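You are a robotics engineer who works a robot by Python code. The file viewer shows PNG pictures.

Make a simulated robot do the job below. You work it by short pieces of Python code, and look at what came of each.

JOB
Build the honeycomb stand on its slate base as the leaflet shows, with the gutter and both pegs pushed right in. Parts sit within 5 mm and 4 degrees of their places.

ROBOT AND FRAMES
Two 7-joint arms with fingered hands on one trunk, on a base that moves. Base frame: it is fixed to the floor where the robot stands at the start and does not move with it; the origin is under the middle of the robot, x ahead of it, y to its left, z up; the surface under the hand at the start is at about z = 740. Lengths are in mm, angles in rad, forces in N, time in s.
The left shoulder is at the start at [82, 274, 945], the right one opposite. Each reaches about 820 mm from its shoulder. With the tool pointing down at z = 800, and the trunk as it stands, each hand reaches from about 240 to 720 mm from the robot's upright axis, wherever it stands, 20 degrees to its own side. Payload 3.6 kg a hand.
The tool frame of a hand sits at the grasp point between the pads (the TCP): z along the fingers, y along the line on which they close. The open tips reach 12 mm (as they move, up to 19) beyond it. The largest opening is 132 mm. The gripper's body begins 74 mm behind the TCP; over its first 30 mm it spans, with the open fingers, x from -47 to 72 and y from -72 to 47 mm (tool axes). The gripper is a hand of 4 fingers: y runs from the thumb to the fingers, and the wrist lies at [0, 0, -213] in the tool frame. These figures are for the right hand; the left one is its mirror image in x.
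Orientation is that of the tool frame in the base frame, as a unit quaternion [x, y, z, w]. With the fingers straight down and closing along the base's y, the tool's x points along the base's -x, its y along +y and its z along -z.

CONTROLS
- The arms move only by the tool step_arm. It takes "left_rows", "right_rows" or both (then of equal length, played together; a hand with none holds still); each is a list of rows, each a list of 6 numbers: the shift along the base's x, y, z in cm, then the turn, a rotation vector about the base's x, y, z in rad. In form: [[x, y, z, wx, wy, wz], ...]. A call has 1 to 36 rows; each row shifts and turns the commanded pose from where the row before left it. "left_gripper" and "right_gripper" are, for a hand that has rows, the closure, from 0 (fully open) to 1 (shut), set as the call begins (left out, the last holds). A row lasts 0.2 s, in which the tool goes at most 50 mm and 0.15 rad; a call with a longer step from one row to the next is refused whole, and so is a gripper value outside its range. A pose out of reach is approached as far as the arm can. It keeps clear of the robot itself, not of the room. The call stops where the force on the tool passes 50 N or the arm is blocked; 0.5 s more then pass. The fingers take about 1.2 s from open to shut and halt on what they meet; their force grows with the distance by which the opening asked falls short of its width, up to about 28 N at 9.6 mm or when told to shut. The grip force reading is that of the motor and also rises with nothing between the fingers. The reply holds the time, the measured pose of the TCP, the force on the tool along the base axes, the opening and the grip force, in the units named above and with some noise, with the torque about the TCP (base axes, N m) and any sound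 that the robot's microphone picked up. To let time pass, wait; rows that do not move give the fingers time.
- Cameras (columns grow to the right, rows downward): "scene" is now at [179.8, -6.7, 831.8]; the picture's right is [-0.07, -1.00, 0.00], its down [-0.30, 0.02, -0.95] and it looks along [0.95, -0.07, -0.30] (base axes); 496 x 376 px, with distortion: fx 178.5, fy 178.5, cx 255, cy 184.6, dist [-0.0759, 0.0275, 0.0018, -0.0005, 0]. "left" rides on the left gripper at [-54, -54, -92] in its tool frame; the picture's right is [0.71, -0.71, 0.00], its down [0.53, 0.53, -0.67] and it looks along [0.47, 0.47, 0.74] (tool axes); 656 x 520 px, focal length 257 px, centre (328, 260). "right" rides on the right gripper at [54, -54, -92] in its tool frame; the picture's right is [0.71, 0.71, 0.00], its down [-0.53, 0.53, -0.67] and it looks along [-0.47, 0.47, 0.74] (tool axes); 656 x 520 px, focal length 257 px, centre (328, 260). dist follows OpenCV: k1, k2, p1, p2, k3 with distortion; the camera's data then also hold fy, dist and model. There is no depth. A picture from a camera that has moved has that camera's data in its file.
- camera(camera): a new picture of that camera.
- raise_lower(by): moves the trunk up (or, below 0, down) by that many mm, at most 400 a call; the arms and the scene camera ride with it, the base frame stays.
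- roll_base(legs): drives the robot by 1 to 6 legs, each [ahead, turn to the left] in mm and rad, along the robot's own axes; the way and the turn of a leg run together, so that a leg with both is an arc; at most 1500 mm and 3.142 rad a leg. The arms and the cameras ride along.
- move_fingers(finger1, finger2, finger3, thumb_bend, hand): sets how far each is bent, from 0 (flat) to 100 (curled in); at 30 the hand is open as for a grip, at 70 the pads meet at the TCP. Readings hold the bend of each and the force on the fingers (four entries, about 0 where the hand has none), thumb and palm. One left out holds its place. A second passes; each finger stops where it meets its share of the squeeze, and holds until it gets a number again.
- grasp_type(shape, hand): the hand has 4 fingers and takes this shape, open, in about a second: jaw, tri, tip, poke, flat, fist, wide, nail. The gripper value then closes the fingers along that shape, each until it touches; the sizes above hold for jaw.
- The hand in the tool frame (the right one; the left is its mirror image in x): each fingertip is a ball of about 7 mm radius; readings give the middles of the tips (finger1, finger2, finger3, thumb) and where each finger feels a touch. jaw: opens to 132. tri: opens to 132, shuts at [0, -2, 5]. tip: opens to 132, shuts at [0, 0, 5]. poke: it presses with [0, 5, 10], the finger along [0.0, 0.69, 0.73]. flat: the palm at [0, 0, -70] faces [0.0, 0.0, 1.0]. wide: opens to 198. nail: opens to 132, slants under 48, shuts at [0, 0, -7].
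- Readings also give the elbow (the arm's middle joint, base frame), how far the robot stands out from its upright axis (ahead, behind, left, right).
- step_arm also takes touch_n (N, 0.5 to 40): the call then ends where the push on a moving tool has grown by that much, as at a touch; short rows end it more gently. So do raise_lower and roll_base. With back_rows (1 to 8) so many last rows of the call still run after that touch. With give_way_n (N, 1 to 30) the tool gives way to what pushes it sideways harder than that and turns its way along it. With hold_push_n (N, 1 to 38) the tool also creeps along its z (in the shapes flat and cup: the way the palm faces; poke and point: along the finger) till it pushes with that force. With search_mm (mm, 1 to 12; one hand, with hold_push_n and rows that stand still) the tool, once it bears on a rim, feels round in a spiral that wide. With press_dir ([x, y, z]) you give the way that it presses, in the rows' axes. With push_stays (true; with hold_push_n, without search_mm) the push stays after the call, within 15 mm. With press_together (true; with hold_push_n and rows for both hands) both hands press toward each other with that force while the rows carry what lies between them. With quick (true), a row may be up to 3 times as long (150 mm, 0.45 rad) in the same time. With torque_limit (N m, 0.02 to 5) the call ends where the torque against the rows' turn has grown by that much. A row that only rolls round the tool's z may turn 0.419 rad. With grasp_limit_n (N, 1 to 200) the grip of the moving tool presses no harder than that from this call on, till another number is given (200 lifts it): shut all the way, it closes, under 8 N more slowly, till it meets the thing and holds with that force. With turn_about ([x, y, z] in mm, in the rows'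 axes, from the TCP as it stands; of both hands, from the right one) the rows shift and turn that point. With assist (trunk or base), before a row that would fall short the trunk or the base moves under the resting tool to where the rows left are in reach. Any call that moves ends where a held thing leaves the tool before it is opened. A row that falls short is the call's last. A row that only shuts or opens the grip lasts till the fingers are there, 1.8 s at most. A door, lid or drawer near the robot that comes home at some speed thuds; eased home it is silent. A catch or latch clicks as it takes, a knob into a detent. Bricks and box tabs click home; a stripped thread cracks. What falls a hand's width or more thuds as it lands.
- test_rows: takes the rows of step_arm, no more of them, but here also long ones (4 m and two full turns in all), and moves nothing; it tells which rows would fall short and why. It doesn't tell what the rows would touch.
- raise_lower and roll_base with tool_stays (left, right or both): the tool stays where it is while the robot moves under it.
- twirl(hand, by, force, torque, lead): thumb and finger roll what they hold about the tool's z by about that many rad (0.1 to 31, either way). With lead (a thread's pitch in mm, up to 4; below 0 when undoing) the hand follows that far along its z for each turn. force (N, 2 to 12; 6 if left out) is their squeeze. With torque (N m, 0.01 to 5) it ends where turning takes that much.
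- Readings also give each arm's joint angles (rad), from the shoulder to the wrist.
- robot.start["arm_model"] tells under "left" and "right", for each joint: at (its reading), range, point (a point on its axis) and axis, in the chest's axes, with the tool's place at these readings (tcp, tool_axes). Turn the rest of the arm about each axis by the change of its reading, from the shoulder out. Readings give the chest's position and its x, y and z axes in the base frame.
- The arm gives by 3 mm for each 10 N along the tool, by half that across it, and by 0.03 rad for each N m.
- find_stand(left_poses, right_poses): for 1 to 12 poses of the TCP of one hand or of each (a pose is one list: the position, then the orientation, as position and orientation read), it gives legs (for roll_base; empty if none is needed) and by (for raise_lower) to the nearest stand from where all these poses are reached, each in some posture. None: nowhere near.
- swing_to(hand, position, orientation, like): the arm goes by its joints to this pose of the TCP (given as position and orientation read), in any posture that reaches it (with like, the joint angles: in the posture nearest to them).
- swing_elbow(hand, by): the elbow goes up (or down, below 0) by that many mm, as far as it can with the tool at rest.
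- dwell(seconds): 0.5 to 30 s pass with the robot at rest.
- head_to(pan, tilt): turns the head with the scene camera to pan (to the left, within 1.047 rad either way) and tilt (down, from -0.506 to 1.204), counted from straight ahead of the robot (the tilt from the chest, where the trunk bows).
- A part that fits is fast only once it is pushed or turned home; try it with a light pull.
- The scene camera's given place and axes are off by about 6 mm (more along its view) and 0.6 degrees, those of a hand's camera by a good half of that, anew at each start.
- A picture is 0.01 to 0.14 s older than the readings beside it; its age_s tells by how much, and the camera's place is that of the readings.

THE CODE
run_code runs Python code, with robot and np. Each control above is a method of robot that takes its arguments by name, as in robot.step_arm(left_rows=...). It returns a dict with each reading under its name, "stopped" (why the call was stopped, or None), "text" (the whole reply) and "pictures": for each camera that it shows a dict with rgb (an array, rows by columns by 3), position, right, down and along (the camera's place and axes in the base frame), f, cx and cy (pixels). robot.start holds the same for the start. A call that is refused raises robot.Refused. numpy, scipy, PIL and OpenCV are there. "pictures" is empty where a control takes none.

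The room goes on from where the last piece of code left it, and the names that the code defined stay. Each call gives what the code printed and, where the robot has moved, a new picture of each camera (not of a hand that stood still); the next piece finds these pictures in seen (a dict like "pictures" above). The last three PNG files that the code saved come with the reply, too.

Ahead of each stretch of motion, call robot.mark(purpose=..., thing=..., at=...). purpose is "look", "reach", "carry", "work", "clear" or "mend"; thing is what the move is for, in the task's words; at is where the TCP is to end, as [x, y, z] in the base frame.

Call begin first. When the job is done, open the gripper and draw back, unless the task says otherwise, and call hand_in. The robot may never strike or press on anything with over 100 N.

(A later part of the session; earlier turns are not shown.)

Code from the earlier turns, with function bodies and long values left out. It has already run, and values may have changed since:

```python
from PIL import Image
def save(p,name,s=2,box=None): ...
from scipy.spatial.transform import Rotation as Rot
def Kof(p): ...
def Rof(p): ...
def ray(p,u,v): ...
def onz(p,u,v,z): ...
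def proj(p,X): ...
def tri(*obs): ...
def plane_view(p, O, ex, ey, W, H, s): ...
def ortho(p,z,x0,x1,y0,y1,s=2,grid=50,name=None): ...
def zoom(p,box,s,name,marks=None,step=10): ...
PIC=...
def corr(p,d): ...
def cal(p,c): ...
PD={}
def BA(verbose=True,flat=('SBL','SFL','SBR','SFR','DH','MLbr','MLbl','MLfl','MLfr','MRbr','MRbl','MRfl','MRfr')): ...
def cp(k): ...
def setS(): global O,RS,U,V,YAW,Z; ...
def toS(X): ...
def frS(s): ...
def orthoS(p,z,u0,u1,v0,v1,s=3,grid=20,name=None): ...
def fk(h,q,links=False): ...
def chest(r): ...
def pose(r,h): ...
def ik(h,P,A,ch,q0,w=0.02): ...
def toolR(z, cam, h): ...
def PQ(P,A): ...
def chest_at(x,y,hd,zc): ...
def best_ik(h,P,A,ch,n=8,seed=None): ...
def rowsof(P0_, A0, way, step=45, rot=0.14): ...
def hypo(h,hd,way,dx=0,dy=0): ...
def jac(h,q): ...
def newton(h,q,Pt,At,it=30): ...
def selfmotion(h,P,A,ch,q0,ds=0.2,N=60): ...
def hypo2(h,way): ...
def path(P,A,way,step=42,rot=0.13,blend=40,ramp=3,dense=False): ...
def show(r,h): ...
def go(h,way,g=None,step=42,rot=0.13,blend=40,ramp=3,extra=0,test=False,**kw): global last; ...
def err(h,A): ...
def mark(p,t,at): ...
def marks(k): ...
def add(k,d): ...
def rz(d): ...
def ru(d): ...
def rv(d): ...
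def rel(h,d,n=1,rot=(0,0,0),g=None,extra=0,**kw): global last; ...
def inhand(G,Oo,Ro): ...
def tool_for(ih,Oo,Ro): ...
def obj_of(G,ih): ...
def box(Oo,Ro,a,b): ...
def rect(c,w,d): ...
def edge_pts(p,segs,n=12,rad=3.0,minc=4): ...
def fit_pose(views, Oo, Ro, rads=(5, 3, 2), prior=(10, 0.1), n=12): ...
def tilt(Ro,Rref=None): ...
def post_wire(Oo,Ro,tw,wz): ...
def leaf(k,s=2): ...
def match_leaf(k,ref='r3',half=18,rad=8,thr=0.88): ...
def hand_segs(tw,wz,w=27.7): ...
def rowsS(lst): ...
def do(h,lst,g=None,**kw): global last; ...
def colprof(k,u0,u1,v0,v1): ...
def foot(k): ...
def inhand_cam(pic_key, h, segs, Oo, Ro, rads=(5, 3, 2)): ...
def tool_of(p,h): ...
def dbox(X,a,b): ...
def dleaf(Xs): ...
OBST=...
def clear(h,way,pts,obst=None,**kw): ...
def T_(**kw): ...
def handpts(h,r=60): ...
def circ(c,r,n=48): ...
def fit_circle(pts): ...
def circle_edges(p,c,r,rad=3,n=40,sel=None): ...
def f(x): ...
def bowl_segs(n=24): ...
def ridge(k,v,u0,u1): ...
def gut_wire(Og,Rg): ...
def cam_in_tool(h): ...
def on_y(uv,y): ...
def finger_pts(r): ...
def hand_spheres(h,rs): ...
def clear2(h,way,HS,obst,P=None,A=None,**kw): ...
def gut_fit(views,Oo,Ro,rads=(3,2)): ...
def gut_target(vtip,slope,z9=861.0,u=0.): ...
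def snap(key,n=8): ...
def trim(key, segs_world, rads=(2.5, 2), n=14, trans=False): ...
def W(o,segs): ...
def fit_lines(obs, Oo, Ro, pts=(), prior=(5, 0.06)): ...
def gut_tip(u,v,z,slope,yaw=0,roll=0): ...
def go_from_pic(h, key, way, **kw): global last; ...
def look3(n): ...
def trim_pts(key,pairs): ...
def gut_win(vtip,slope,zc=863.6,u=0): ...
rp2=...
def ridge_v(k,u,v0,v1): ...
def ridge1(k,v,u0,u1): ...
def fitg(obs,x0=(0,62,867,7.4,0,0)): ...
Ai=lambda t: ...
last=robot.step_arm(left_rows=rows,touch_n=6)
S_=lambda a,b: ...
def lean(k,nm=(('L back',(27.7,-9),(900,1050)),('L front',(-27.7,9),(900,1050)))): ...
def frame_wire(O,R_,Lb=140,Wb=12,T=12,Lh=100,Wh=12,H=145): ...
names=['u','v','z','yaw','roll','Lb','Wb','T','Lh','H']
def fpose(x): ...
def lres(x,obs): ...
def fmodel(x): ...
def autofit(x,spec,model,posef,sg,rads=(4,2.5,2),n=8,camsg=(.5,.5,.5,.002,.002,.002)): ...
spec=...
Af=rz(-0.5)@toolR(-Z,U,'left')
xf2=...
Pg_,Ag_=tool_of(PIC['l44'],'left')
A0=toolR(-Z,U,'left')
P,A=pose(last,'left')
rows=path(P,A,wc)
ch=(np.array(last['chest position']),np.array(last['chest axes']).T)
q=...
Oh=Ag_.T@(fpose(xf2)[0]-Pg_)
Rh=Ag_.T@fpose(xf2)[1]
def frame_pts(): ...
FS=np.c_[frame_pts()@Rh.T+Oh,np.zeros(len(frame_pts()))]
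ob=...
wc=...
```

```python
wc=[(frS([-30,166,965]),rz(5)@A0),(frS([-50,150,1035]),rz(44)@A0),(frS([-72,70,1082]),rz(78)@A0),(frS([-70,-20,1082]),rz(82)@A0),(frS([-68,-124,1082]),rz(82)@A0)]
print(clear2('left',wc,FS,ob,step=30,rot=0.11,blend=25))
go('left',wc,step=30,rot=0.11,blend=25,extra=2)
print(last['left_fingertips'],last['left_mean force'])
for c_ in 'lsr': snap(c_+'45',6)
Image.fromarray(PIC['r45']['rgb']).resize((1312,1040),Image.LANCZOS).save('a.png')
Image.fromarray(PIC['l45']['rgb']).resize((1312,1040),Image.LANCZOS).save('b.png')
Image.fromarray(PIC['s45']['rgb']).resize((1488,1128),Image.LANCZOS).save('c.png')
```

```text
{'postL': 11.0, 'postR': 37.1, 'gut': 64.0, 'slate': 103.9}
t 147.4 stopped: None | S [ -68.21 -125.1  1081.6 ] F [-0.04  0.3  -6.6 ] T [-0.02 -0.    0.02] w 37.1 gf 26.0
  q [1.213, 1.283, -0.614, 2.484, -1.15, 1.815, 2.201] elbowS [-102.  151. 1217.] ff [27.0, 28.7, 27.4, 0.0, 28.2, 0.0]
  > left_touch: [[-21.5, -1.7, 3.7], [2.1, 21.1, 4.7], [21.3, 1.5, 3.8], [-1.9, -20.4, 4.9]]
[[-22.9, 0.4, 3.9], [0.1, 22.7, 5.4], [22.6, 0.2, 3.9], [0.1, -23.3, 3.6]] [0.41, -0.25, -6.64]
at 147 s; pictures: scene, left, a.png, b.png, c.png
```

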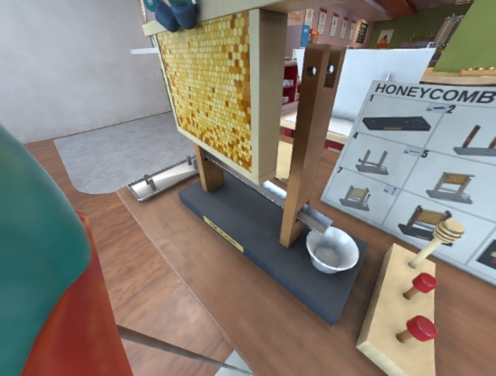

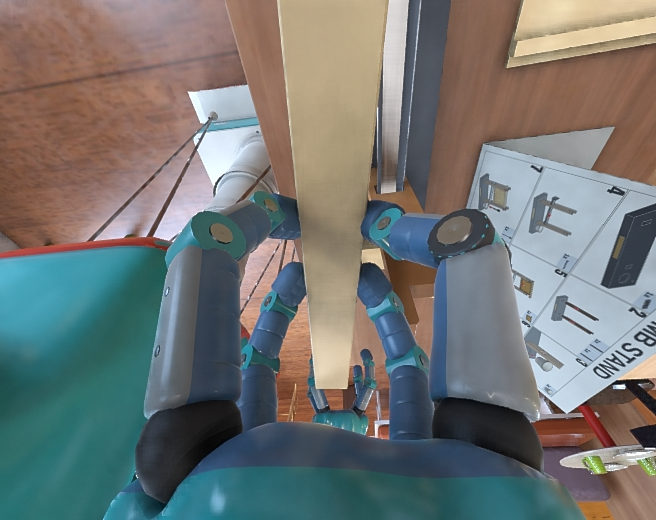

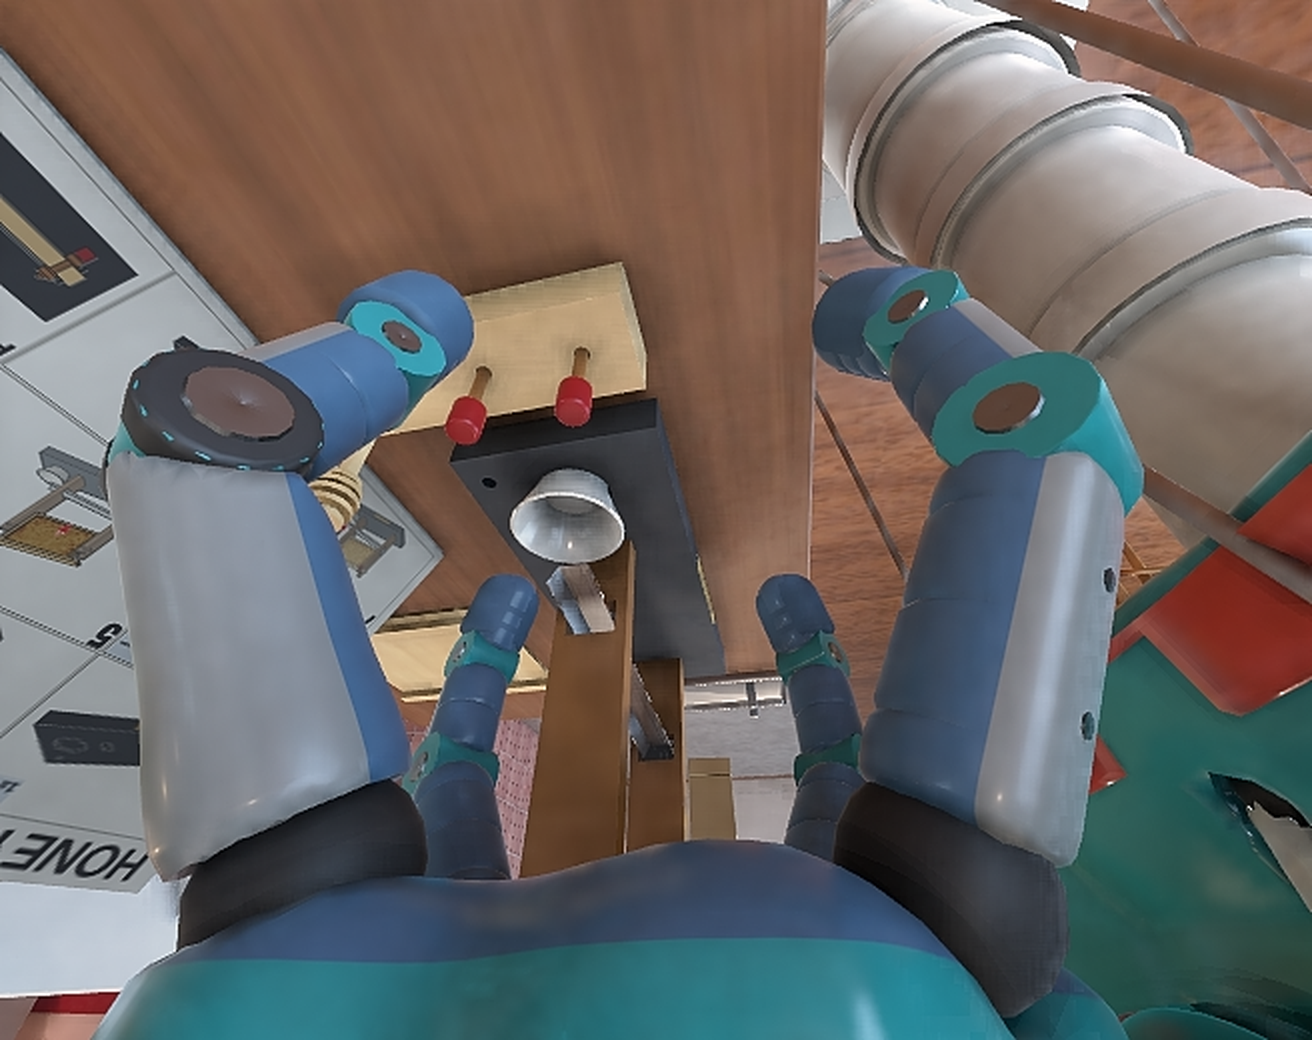

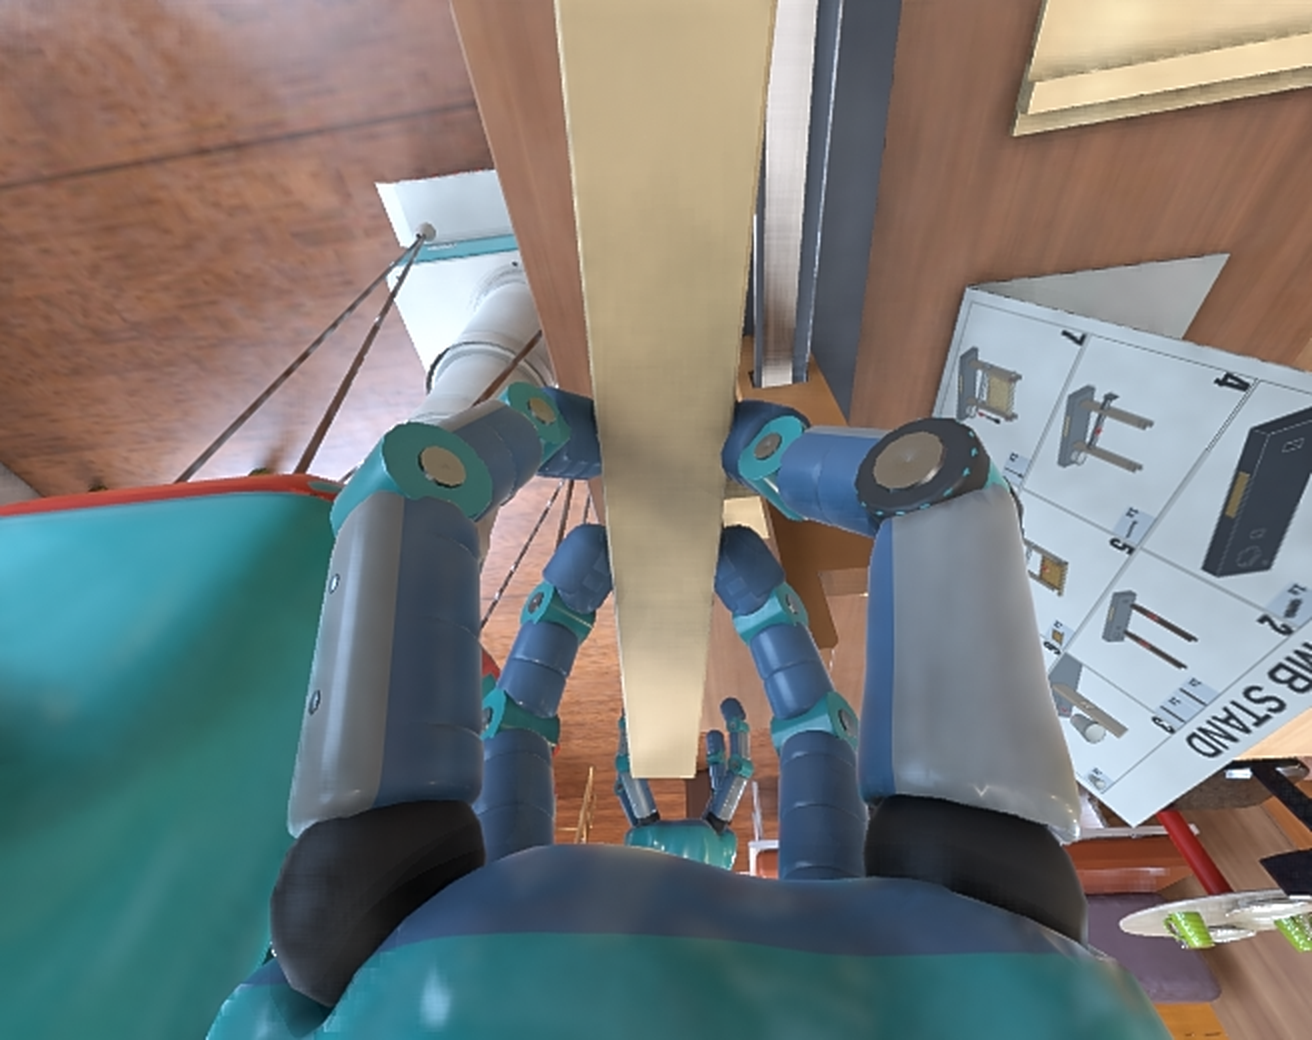

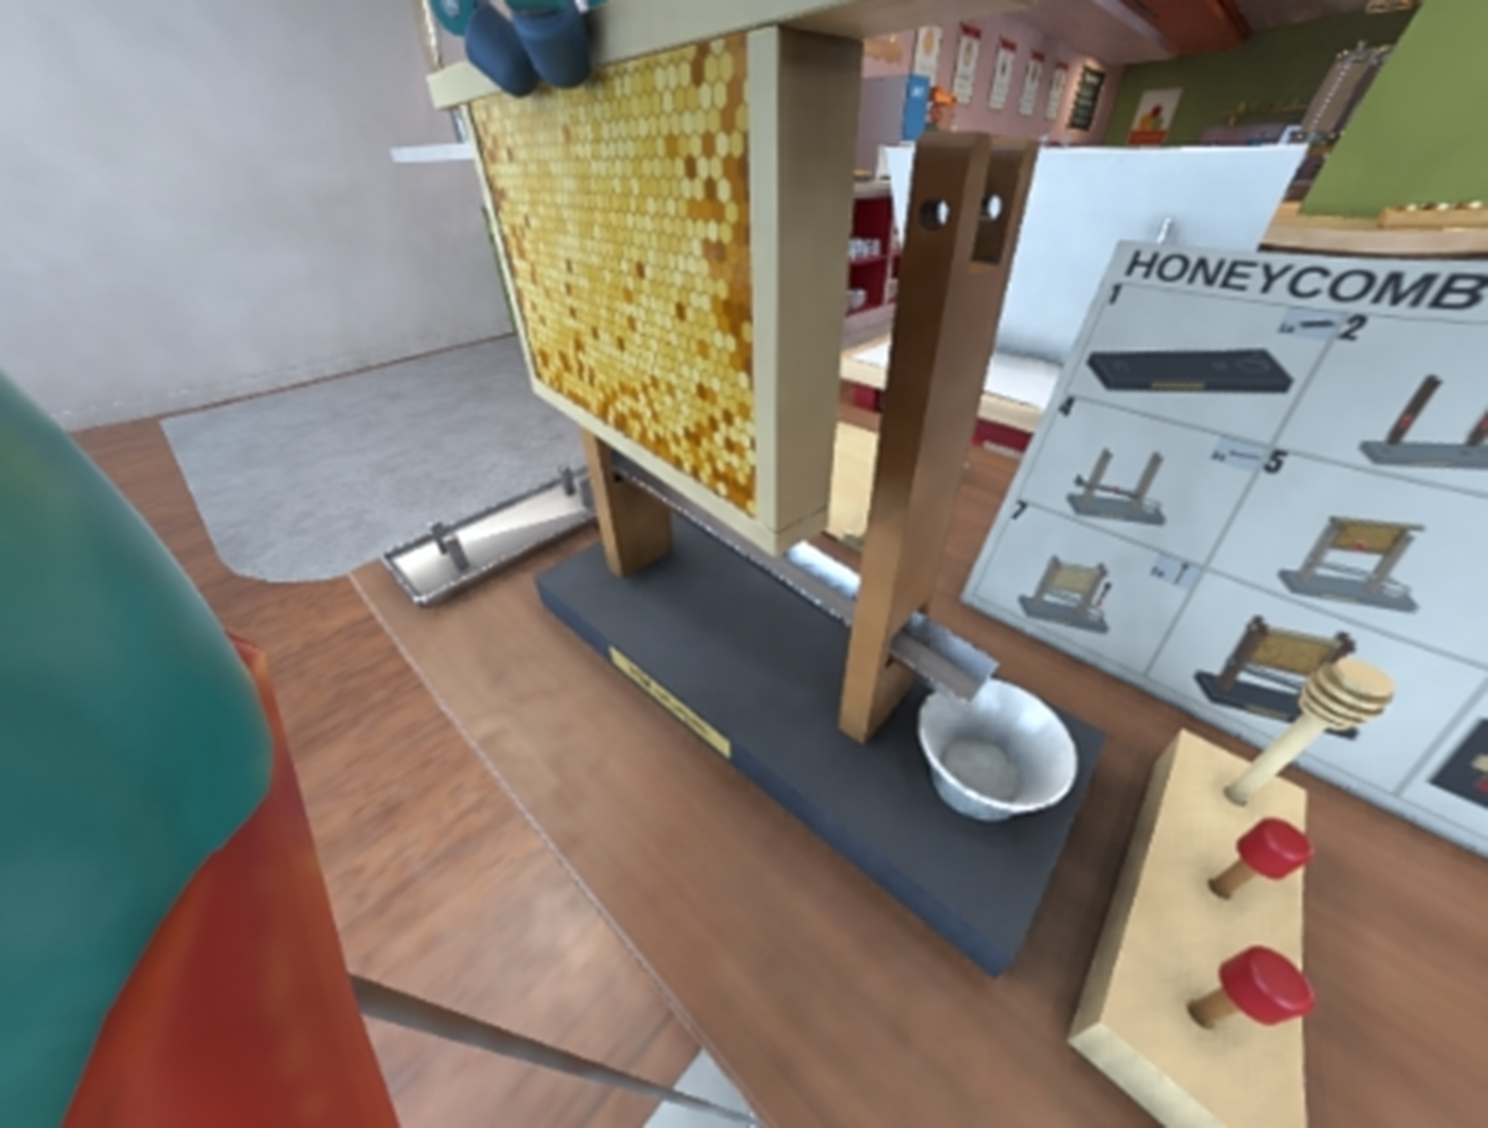

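```python
st3=[S_((-27.7,-221.3,780),(-27.7,-221.3,1050)),S_((27.7,-239.3,860),(27.7,-239.3,1050)),S_((-27.7,-221.3,774.8),(-27.7,-239.3,774.8)),S_((-75,40,772.25),(-75,-340,772.25)),S_((-27.7,-9,774.8),(27.7,-9,774.8)),S_((-70,-350.5,772.25),(70,-350.5,772.25))]
trim('s45',st3); trim_pts('r45',[rp2[2],rp2[3]]) if False else None
PD['r45']=PD['r39']
Pt,At=tool_of(PIC['l45'],'left'); print(toS(Pt),tilt(At,rz(82)@A0))
O_,R_=Pt+At@Oh,At@Rh
def fpose6(x): return frS(x[:3]), RS@Rot.from_euler('ZXY',np.radians([x[3],x[4],x[10]])).as_matrix()
e=Rot.from_matrix(RS.T@R_).as_euler('ZXY',degrees=True)
x=np.r_[toS(O_),e[0],e[1],xf2[5:9],143,e[2]]; print(np.round(x,2))
def fw_(x): O,R_=fpose6(x); return frame_wire(O,R_,x[5],x[6],x[7],x[8],x[6],x[9])
zoom(cp('s45'),(130,0,360,200),6,'c.png',fw_(x))
zoom(cp('r45'),(300,340,400,430),10,'a.png',fw_(x))
```

```text
s45 trim [-1.1  -0.24 -0.24] [ 0.19  0.07 -0.05] {0: -0.13, 1: 0.15, 2: -0.11, 3: 0.18, 4: 0.03, 5: 0.03}
[ -68.57 -124.03 1082.35] [-0.02  0.13  0.03]
[ -68.01 -124.18 1084.15   82.25   -0.7   139.65   12.94   11.35  101.24  143.      0.14]
at 147 s; pictures: c.png, a.png
```

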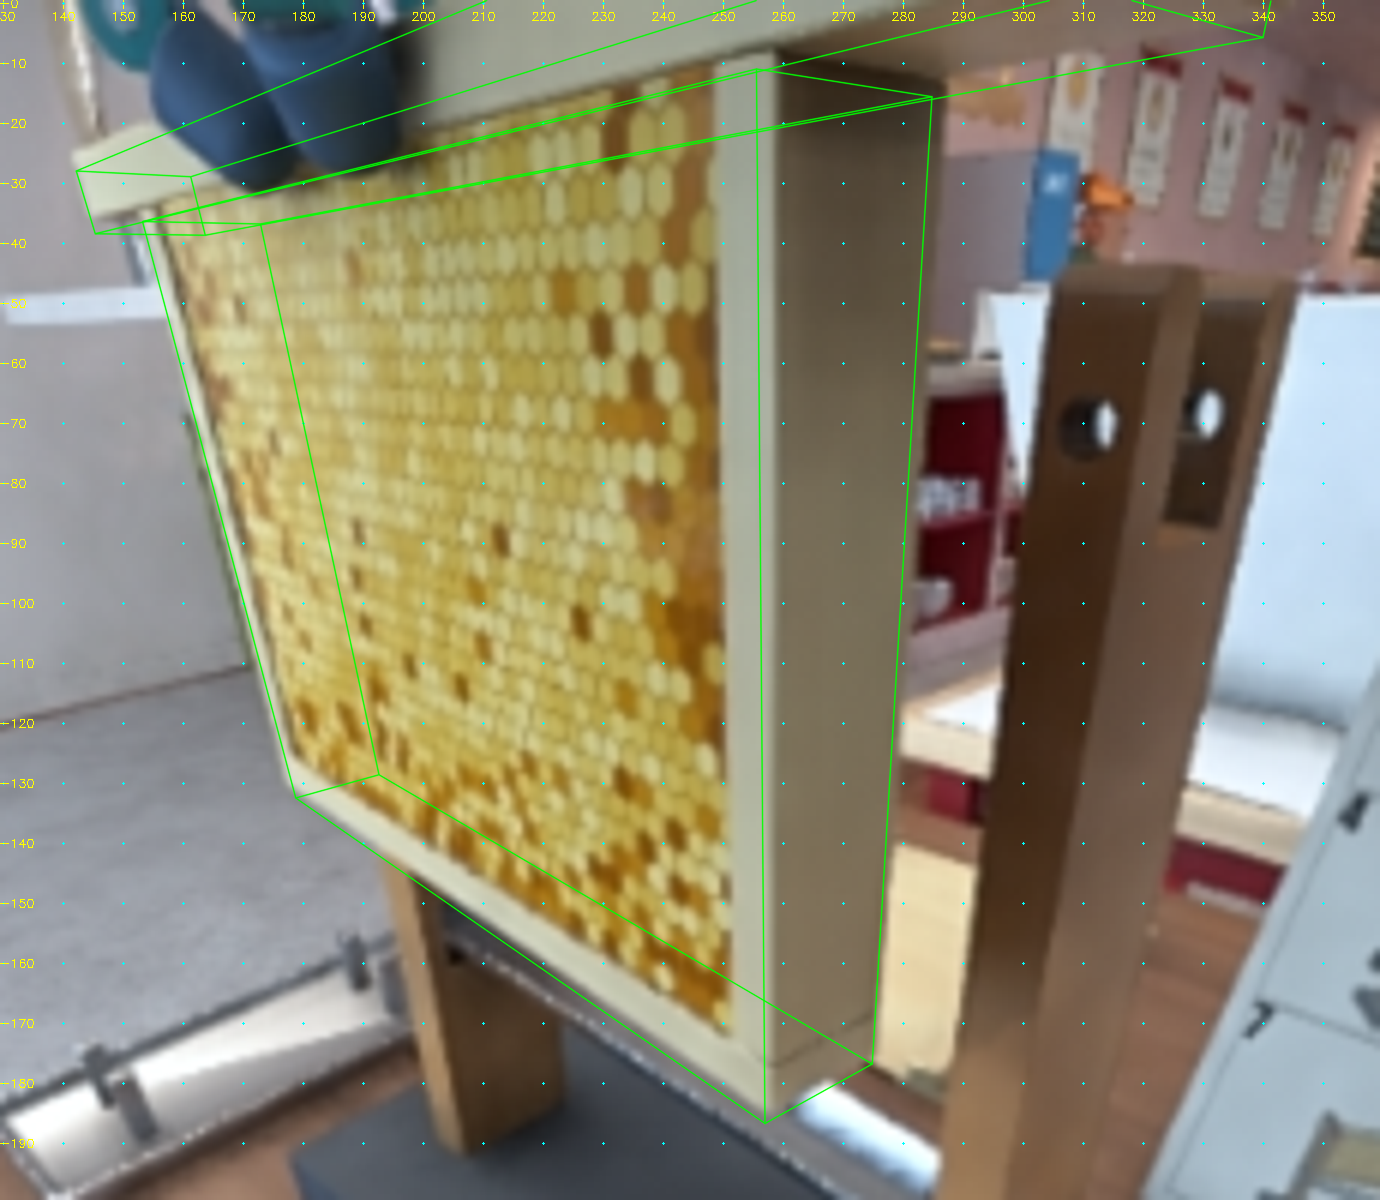

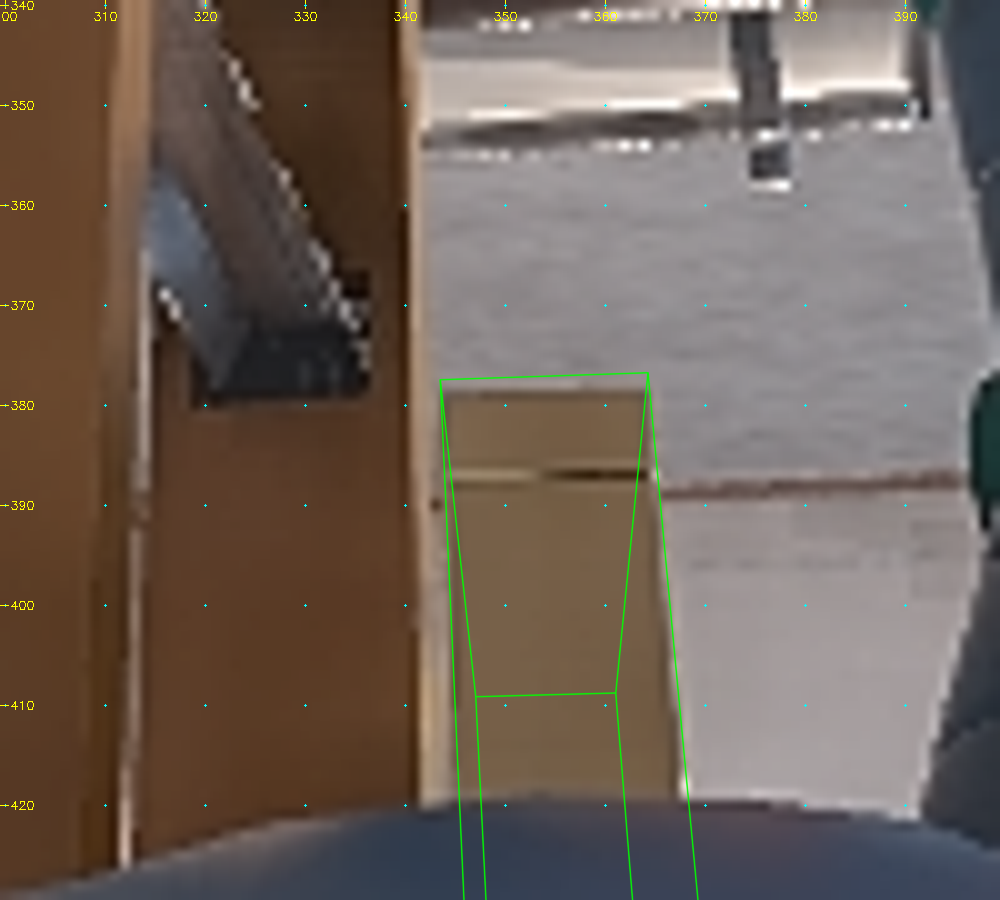

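```python
def fmodel2(x):
    M=fmodel(x); Lb,Wb,T,Lh,H=x[5:10]
    M.update(nb=[(-Lh,-Wb,-H),(-Lh,Wb,-H)],nt=[(-Lh,-Wb,-T),(-Lh,Wb,-T)],fev=[(Lb,Wb,0),(Lb,Wb,-T)]); return M
spec45={'s45':[('near2',0.05,0.95),('near',0.05,0.95),('far2',0.02,0.95),('bot2',0.02,0.98),('nb',0,1),('nt',0,1),('bl',0.17,0.38),('bl',0.88,1),('tl',0.82,1),('fev',0,1),('br',0.02,0.13)],
        'l45':[('tl',0.02,0.75),('tr',0.02,0.75),('ne',0,1)],'r45':[('nb',0,1),('near',0.62,1),('near2',0.62,1)]}
x0_=x.copy(); x0_[2]+=1.2; x0_[1]-=1
x45=autofit(x0_,spec45,fmodel2,fpose6,np.array([3,3,3,1,2,.7,1,1,2,3,1]),rads=(3.5,2.5,2)); print(dict(zip(names+['pitch'],np.round(x45,2).tolist())))
O_,R_=fpose6(x45); print('in hand',At.T@(O_-Pt),Oh, np.degrees(Rot.from_matrix((At.T@R_).T@Rh).as_rotvec()))
zoom(cp('s45'),(130,0,360,200),6,'c.png',fw_(x45)+box(frS([0,-230.3,0]),RS,(-27.7,-9,775),(27.7,9,1059))+box(frS([0,-230.3,0]),RS,(-13.5,-9,1020),(13.5,9,1059)))
```

```text
s45 {'bl': (-0.1, 16), 'bot2': (-0.1, 8), 'br': (-0.0, 7), 'far2': (0.5, 8), 'fev': (-0.2, 8), 'nb': (0.0, 7), 'near': (-0.5, 8), 'near2': (0.3, 8), 'nt': (0.7, 7), 'tl': (-0.1, 8)} [0.1 0.5 0.5] [-0.16  0.11 -0.01]
l45 {'ne': (-0.0, 8), 'tl': (-0.1, 8), 'tr': (0.2, 8)} [ 0.4  1.7 -0.9] [-0.08  0.13 -0.06]
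r45 {'nb': (-0.0, 8), 'near': (1.3, 8), 'near2': (-1.2, 7)} [ 0.7 -0.   0.2] [ 0.04  0.22 -0.09]
{'u': -68.83, 'v': -130.51, 'z': 1084.47, 'yaw': 82.42, 'roll': -0.52, 'Lb': 139.89, 'Wb': 13.22, 'T': 11.12, 'Lh': 97.58, 'H': 141.13, 'pitch': -0.0}
in hand [ 5.01  4.11 -2.12] [ 0.46 -0.35 -1.8 ] [-0.18  0.14 -0.17]
at 147 s; pictures: c.png
```

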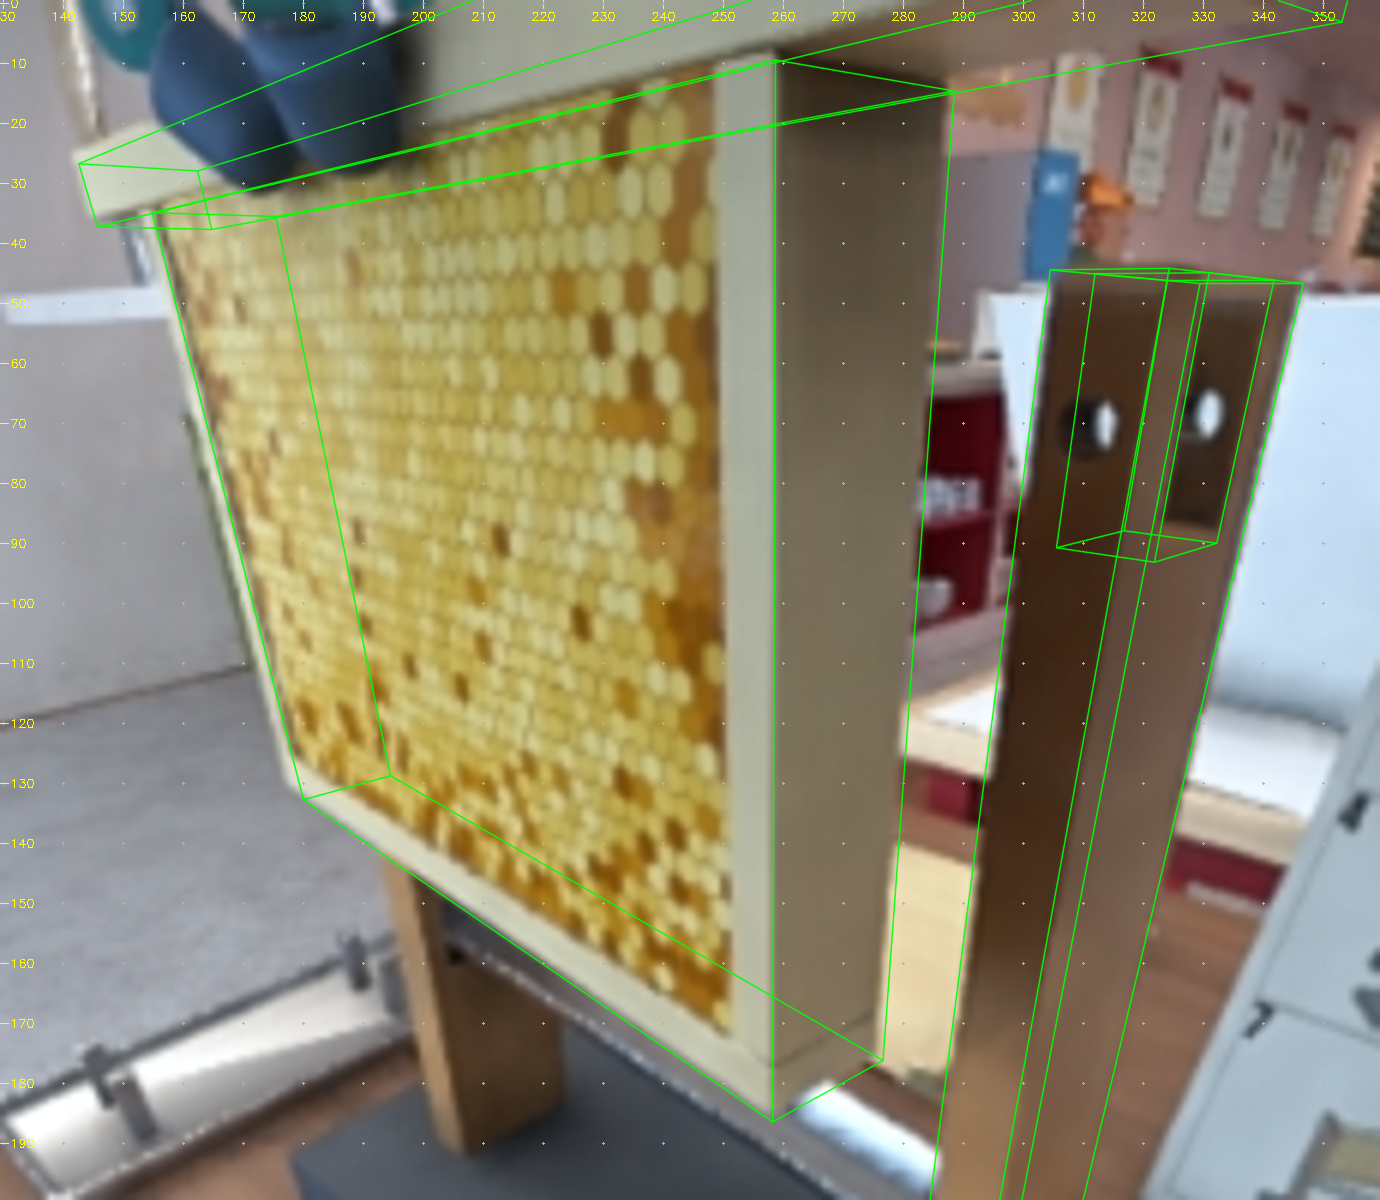

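```python
def fmodel3(x):
    Lb,Wb,T,Lh,H=x[5:10]; Wh=x[11]
    return dict(tl=[(-Lb,Wb,0),(Lb,Wb,0)],tr=[(-Lb,-Wb,0),(Lb,-Wb,0)],br=[(-Lb,-Wb,-T),(Lb,-Wb,-T)],bl=[(-Lb,Wb,-T),(Lb,Wb,-T)],ne=[(-Lb,-Wb,0),(-Lb,Wb,0)],fe=[(Lb,-Wb,0),(Lb,Wb,0)],
                far=[(Lh,-Wh,-T),(Lh,-Wh,-H)],far2=[(Lh,Wh,-T),(Lh,Wh,-H)],near=[(-Lh,-Wh,-T),(-Lh,-Wh,-H)],near2=[(-Lh,Wh,-T),(-Lh,Wh,-H)],bot=[(-Lh,-Wh,-H),(Lh,-Wh,-H)],bot2=[(-Lh,Wh,-H),(Lh,Wh,-H)],nev=[(-Lb,Wb,0),(-Lb,Wb,-T)],
                nb=[(-Lh,-Wh,-H),(-Lh,Wh,-H)],nt=[(-Lh,-Wh,-T),(-Lh,Wh,-T)],fev=[(Lb,Wb,0),(Lb,Wb,-T)])
N3=names+['pitch','Wh']
xt=autofit(np.r_[xf2[:9],141.5,0,12],{'l43':[('tl',0.02,0.75),('tr',0.02,0.75),('ne',0,1)],'l33':[('bl',0.65,1),('far2',0.05,0.9)],**{k:spec[k] for k in ('l1','l32','l3','l39','l42')}},fmodel3,fpose6,np.array([20,20,20,5,1,3,3,3,3,.5,.02,2]),rads=(2.5,2)); print(dict(zip(N3,np.round(xt,2).tolist())))
x0_=np.r_[x[:5],xt[5:10],x[10],xt[11]]; x0_[2]+=0.8; x0_[1]-=0.7
x45=autofit(x0_,spec45,fmodel3,fpose6,np.array([1,.7,1,1,2,.3,.3,.5,.7,3,1,1]),rads=(3.5,2.5,2)); print(dict(zip(N3,np.round(x45,2).tolist())))
def fw_(x): O,R_=fpose6(x); return frame_wire(O,R_,x[5],x[6],x[7],x[8],x[11],x[9])
O_,R_=fpose6(x45); print('in hand',At.T@(O_-Pt),Oh, np.degrees(Rot.from_matrix((At.T@R_).T@Rh).as_rotvec()))
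zoom(cp('s45'),(130,0,360,200),6,'c.png',fw_(x45))
zoom(cp('l45'),(260,250,420,420),7,'a.png',fw_(x45)+box(frS([0,-230.3,0]),RS,(-27.7,-9,775),(27.7,9,1059))+box(frS([0,-230.3,0]),RS,(-13.5,-9,1020),(13.5,9,1059)))
```

```text
l43 {'ne': (0.2, 8), 'tl': (-0.1, 8), 'tr': (0.1, 8)} [-0.1 -0.2 -0.1] [ 0.15  0.01 -0.01]
l33 {'bl': (0.1, 8), 'far2': (0.1, 8)} [ 0.4  0.1 -0.2] [-0.01  0.1  -0.02]
l1 {'far': (-0.0, 8), 'fe': (-0.0, 8), 'ne': (-0.2, 8), 'near': (-0.7, 6), 'tl': (0.1, 13), 'tr': (0.0, 15)} [-0.1  0.  -0.1] [ 0.02 -0.09 -0.01]
l32 {'bl': (-0.3, 8), 'far2': (0.0, 8), 'fe': (-0.0, 8), 'tl': (0.1, 16), 'tr': (0.1, 8)} [-0.1  0.1  0. ] [-0.08 -0.01 -0.1 ]
l3 {'br': (-0.5, 7), 'near': (0.1, 7), 'tl': (0.2, 7), 'tr': (-0.0, 8)} [ 0.  -0.1  0.1] [ 0.08 -0.02 -0.02]
l39 {'ne': (-0.0, 8), 'tl': (0.2, 8), 'tr': (-1.1, 7)} [-0.  -0.   0.2] [-0.04 -0.06  0.11]
l42 {'br': (-0.3, 7), 'far': (-0.0, 8), 'tl': (-0.0, 8), 'tr': (0.4, 8)} [-0.1  0.4  0.1] [ 0.03 -0.02 -0.06]
{'u': -29.0, 'v': 168.03, 'z': 884.75, 'yaw': -0.5, 'roll': -0.95, 'Lb': 139.75, 'Wb': 12.96, 'T': 11.34, 'Lh': 101.35, 'H': 141.5, 'pitch': 0.0, 'Wh': 12.81}
s45 {'bl': (-0.3, 16), 'bot2': (-0.1, 8), 'br': (0.0, 7), 'far2': (1.6, 8), 'fev': (-0.2, 8), 'nb': (0.0, 7), 'near': (-0.6, 8), 'near2': (0.4, 8), 'nt': (0.6, 7), 'tl': (-0.1, 8)} [-0.3  0.3  0.4] [-0.1   0.04 -0.04]
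l45 {'ne': (-0.0, 8), 'tl': (-0.1, 8), 'tr': (0.1, 7)} [ 0.6  0.6 -0.5] [-0.07  0.19 -0.07]
r45 {'nb': (-0.0, 8), 'near': (1.2, 7), 'near2': (-0.8, 7)} [ 0.4 -0.1  0.2] [ 0.06  0.12 -0.06]
{'u': -67.87, 'v': -125.74, 'z': 1085.28, 'yaw': 82.49, 'roll': -0.64, 'Lb': 139.81, 'Wb': 12.83, 'T': 11.24, 'Lh': 101.2, 'H': 142.42, 'pitch': -0.1, 'Wh': 13.48}
in hand [ 1.78  0.48 -2.93] [ 0.46 -0.35 -1.8 ] [-0.06  0.25 -0.24]
at 147 s; pictures: c.png, a.png
```

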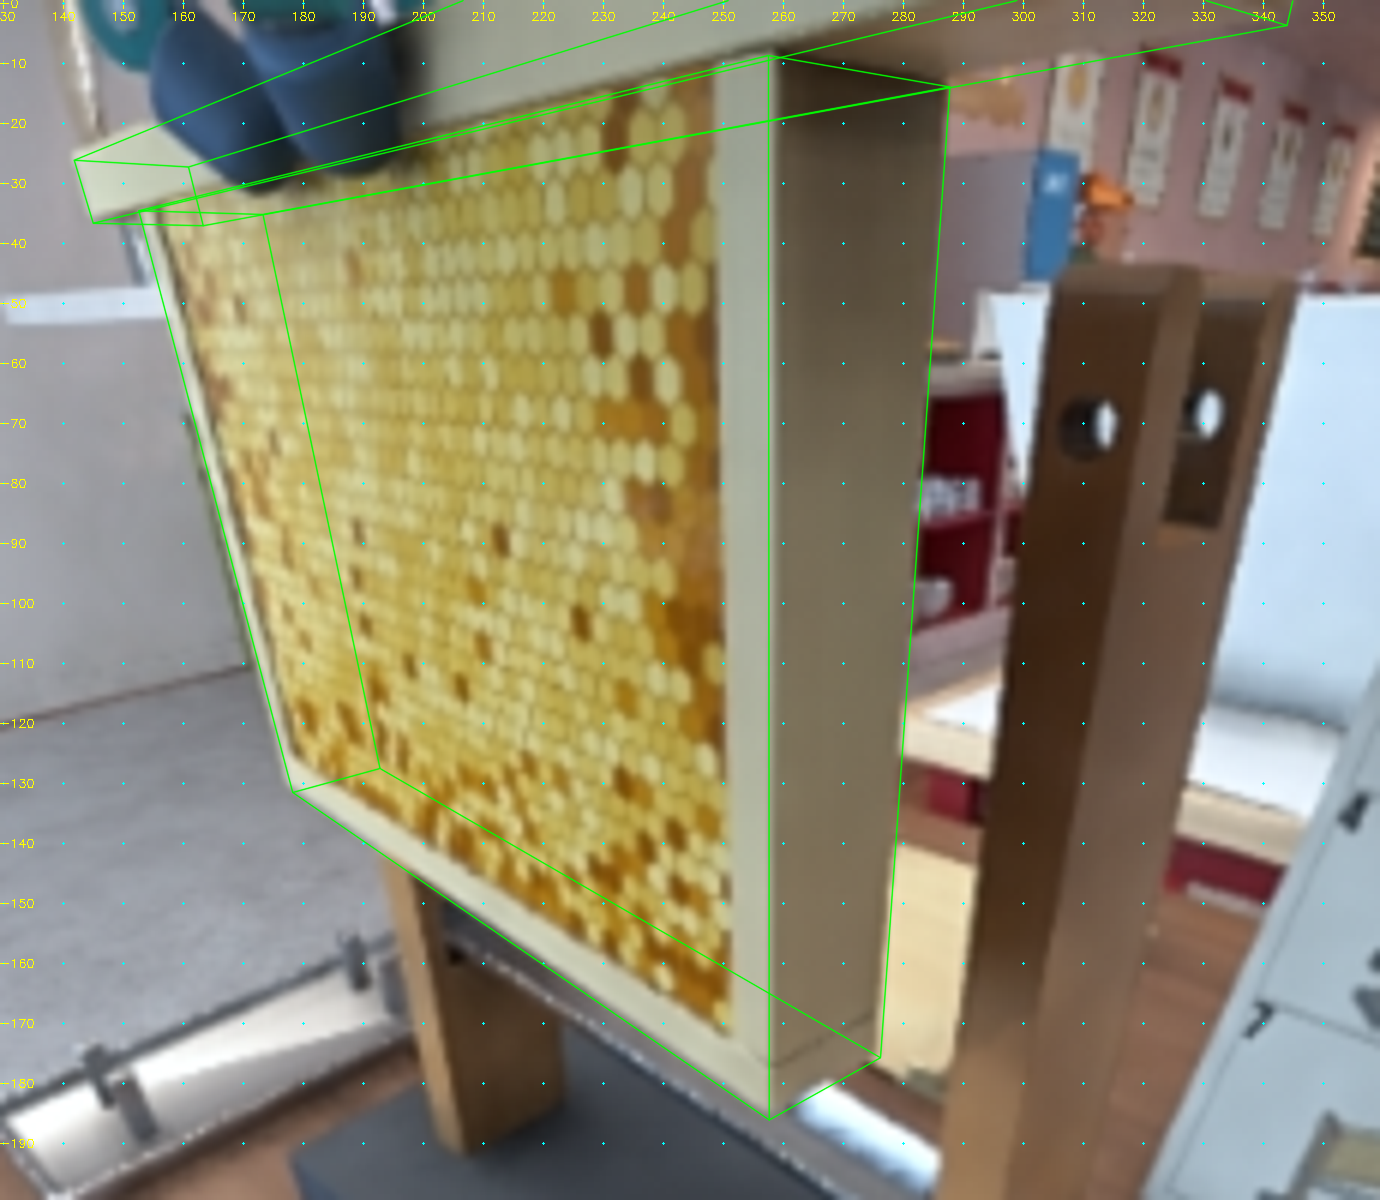

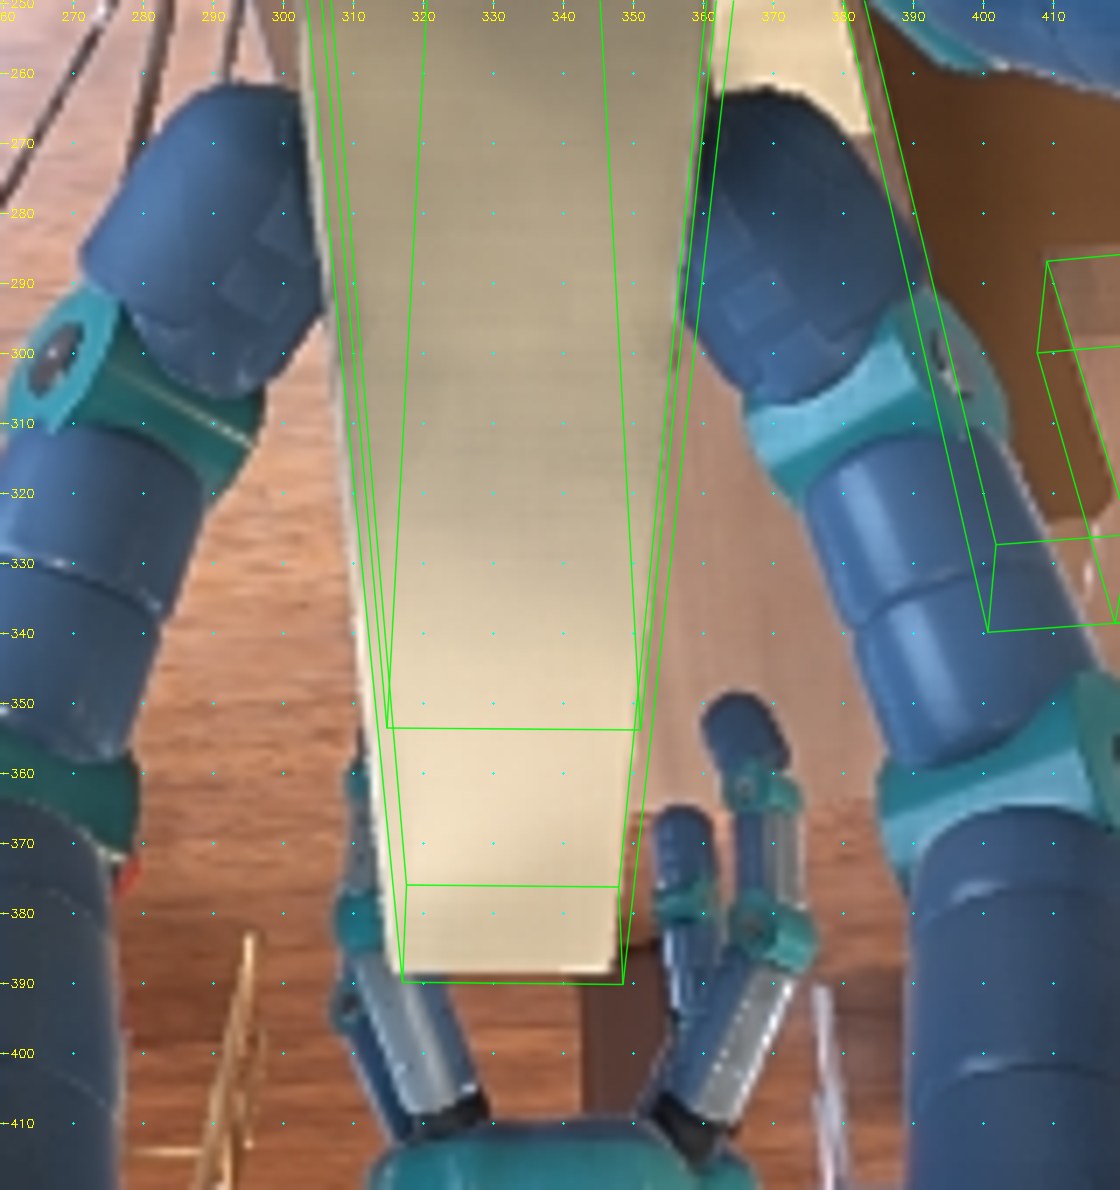

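```python
Ain=rz(89.65)@A0
w=[(frS([-36,-124,1080]),rz(82)@A0),(frS([-31,-114,1078]),rz(83)@A0),(frS([-8,-112.5,1076]),rz(88.5)@A0),(frS([-0.5,-109.6,1074.5]),Ain)]
ob2={'postR':((-28,-239.3,772),(28,-221.3,1059)),'postLfront':((-28,-16.5,772),(-27,9,1059))}
print(clear2('left',w,FS,ob2,step=5,rot=0.03,blend=5), clear2('left',w[:1],FS,ob,step=5,rot=0.03,blend=5))
mark('carry','honeycomb frame',w[-1][0])
go_from_pic('left','l45',w,step=5,rot=0.03,blend=5,ramp=2,touch_n=5,extra=2)
print(last['left_mean force'])
for c_ in 'lsr': snap(c_+'46',6)
Image.fromarray(PIC['s46']['rgb']).resize((1488,1128),Image.LANCZOS).save('c.png')
zoom(cp('l46'),(260,250,420,420),7,'a.png',box(frS([0,-230.3,0]),RS,(-27.7,-9,775),(27.7,9,1059))+box(frS([0,-230.3,0]),RS,(-13.5,-9,1020),(13.5,9,1059)))
zoom(cp('l46'),(260,250,420,420),7,'b.png',None)
```

```text
{'postR': 2.1, 'postLfront': 0.0} {'postL': 6.9, 'postR': 6.2, 'gut': 58.6, 'slate': 163.4}
t 151.3 stopped: None | S [  -1.23 -109.91 1073.6 ] F [-0.31 -0.65 -6.2 ] T [-0.01 -0.02  0.01] w 36.8 gf 25.7
  q [1.246, 1.304, -0.761, 2.262, -1.278, 1.796, 2.08] elbowS [ -99.  150. 1216.] ff [27.3, 28.9, 27.7, 0.0, 28.3, 0.0]
  > left_touch: [[-19.9, -1.5, 3.9], [1.6, 20.6, 5.1], [20.9, 2.4, 4.0], [-1.6, -19.6, 4.2]]
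[0.01, 0.04, -6.52]
at 151 s; pictures: scene, left, c.png, a.png, b.png
```

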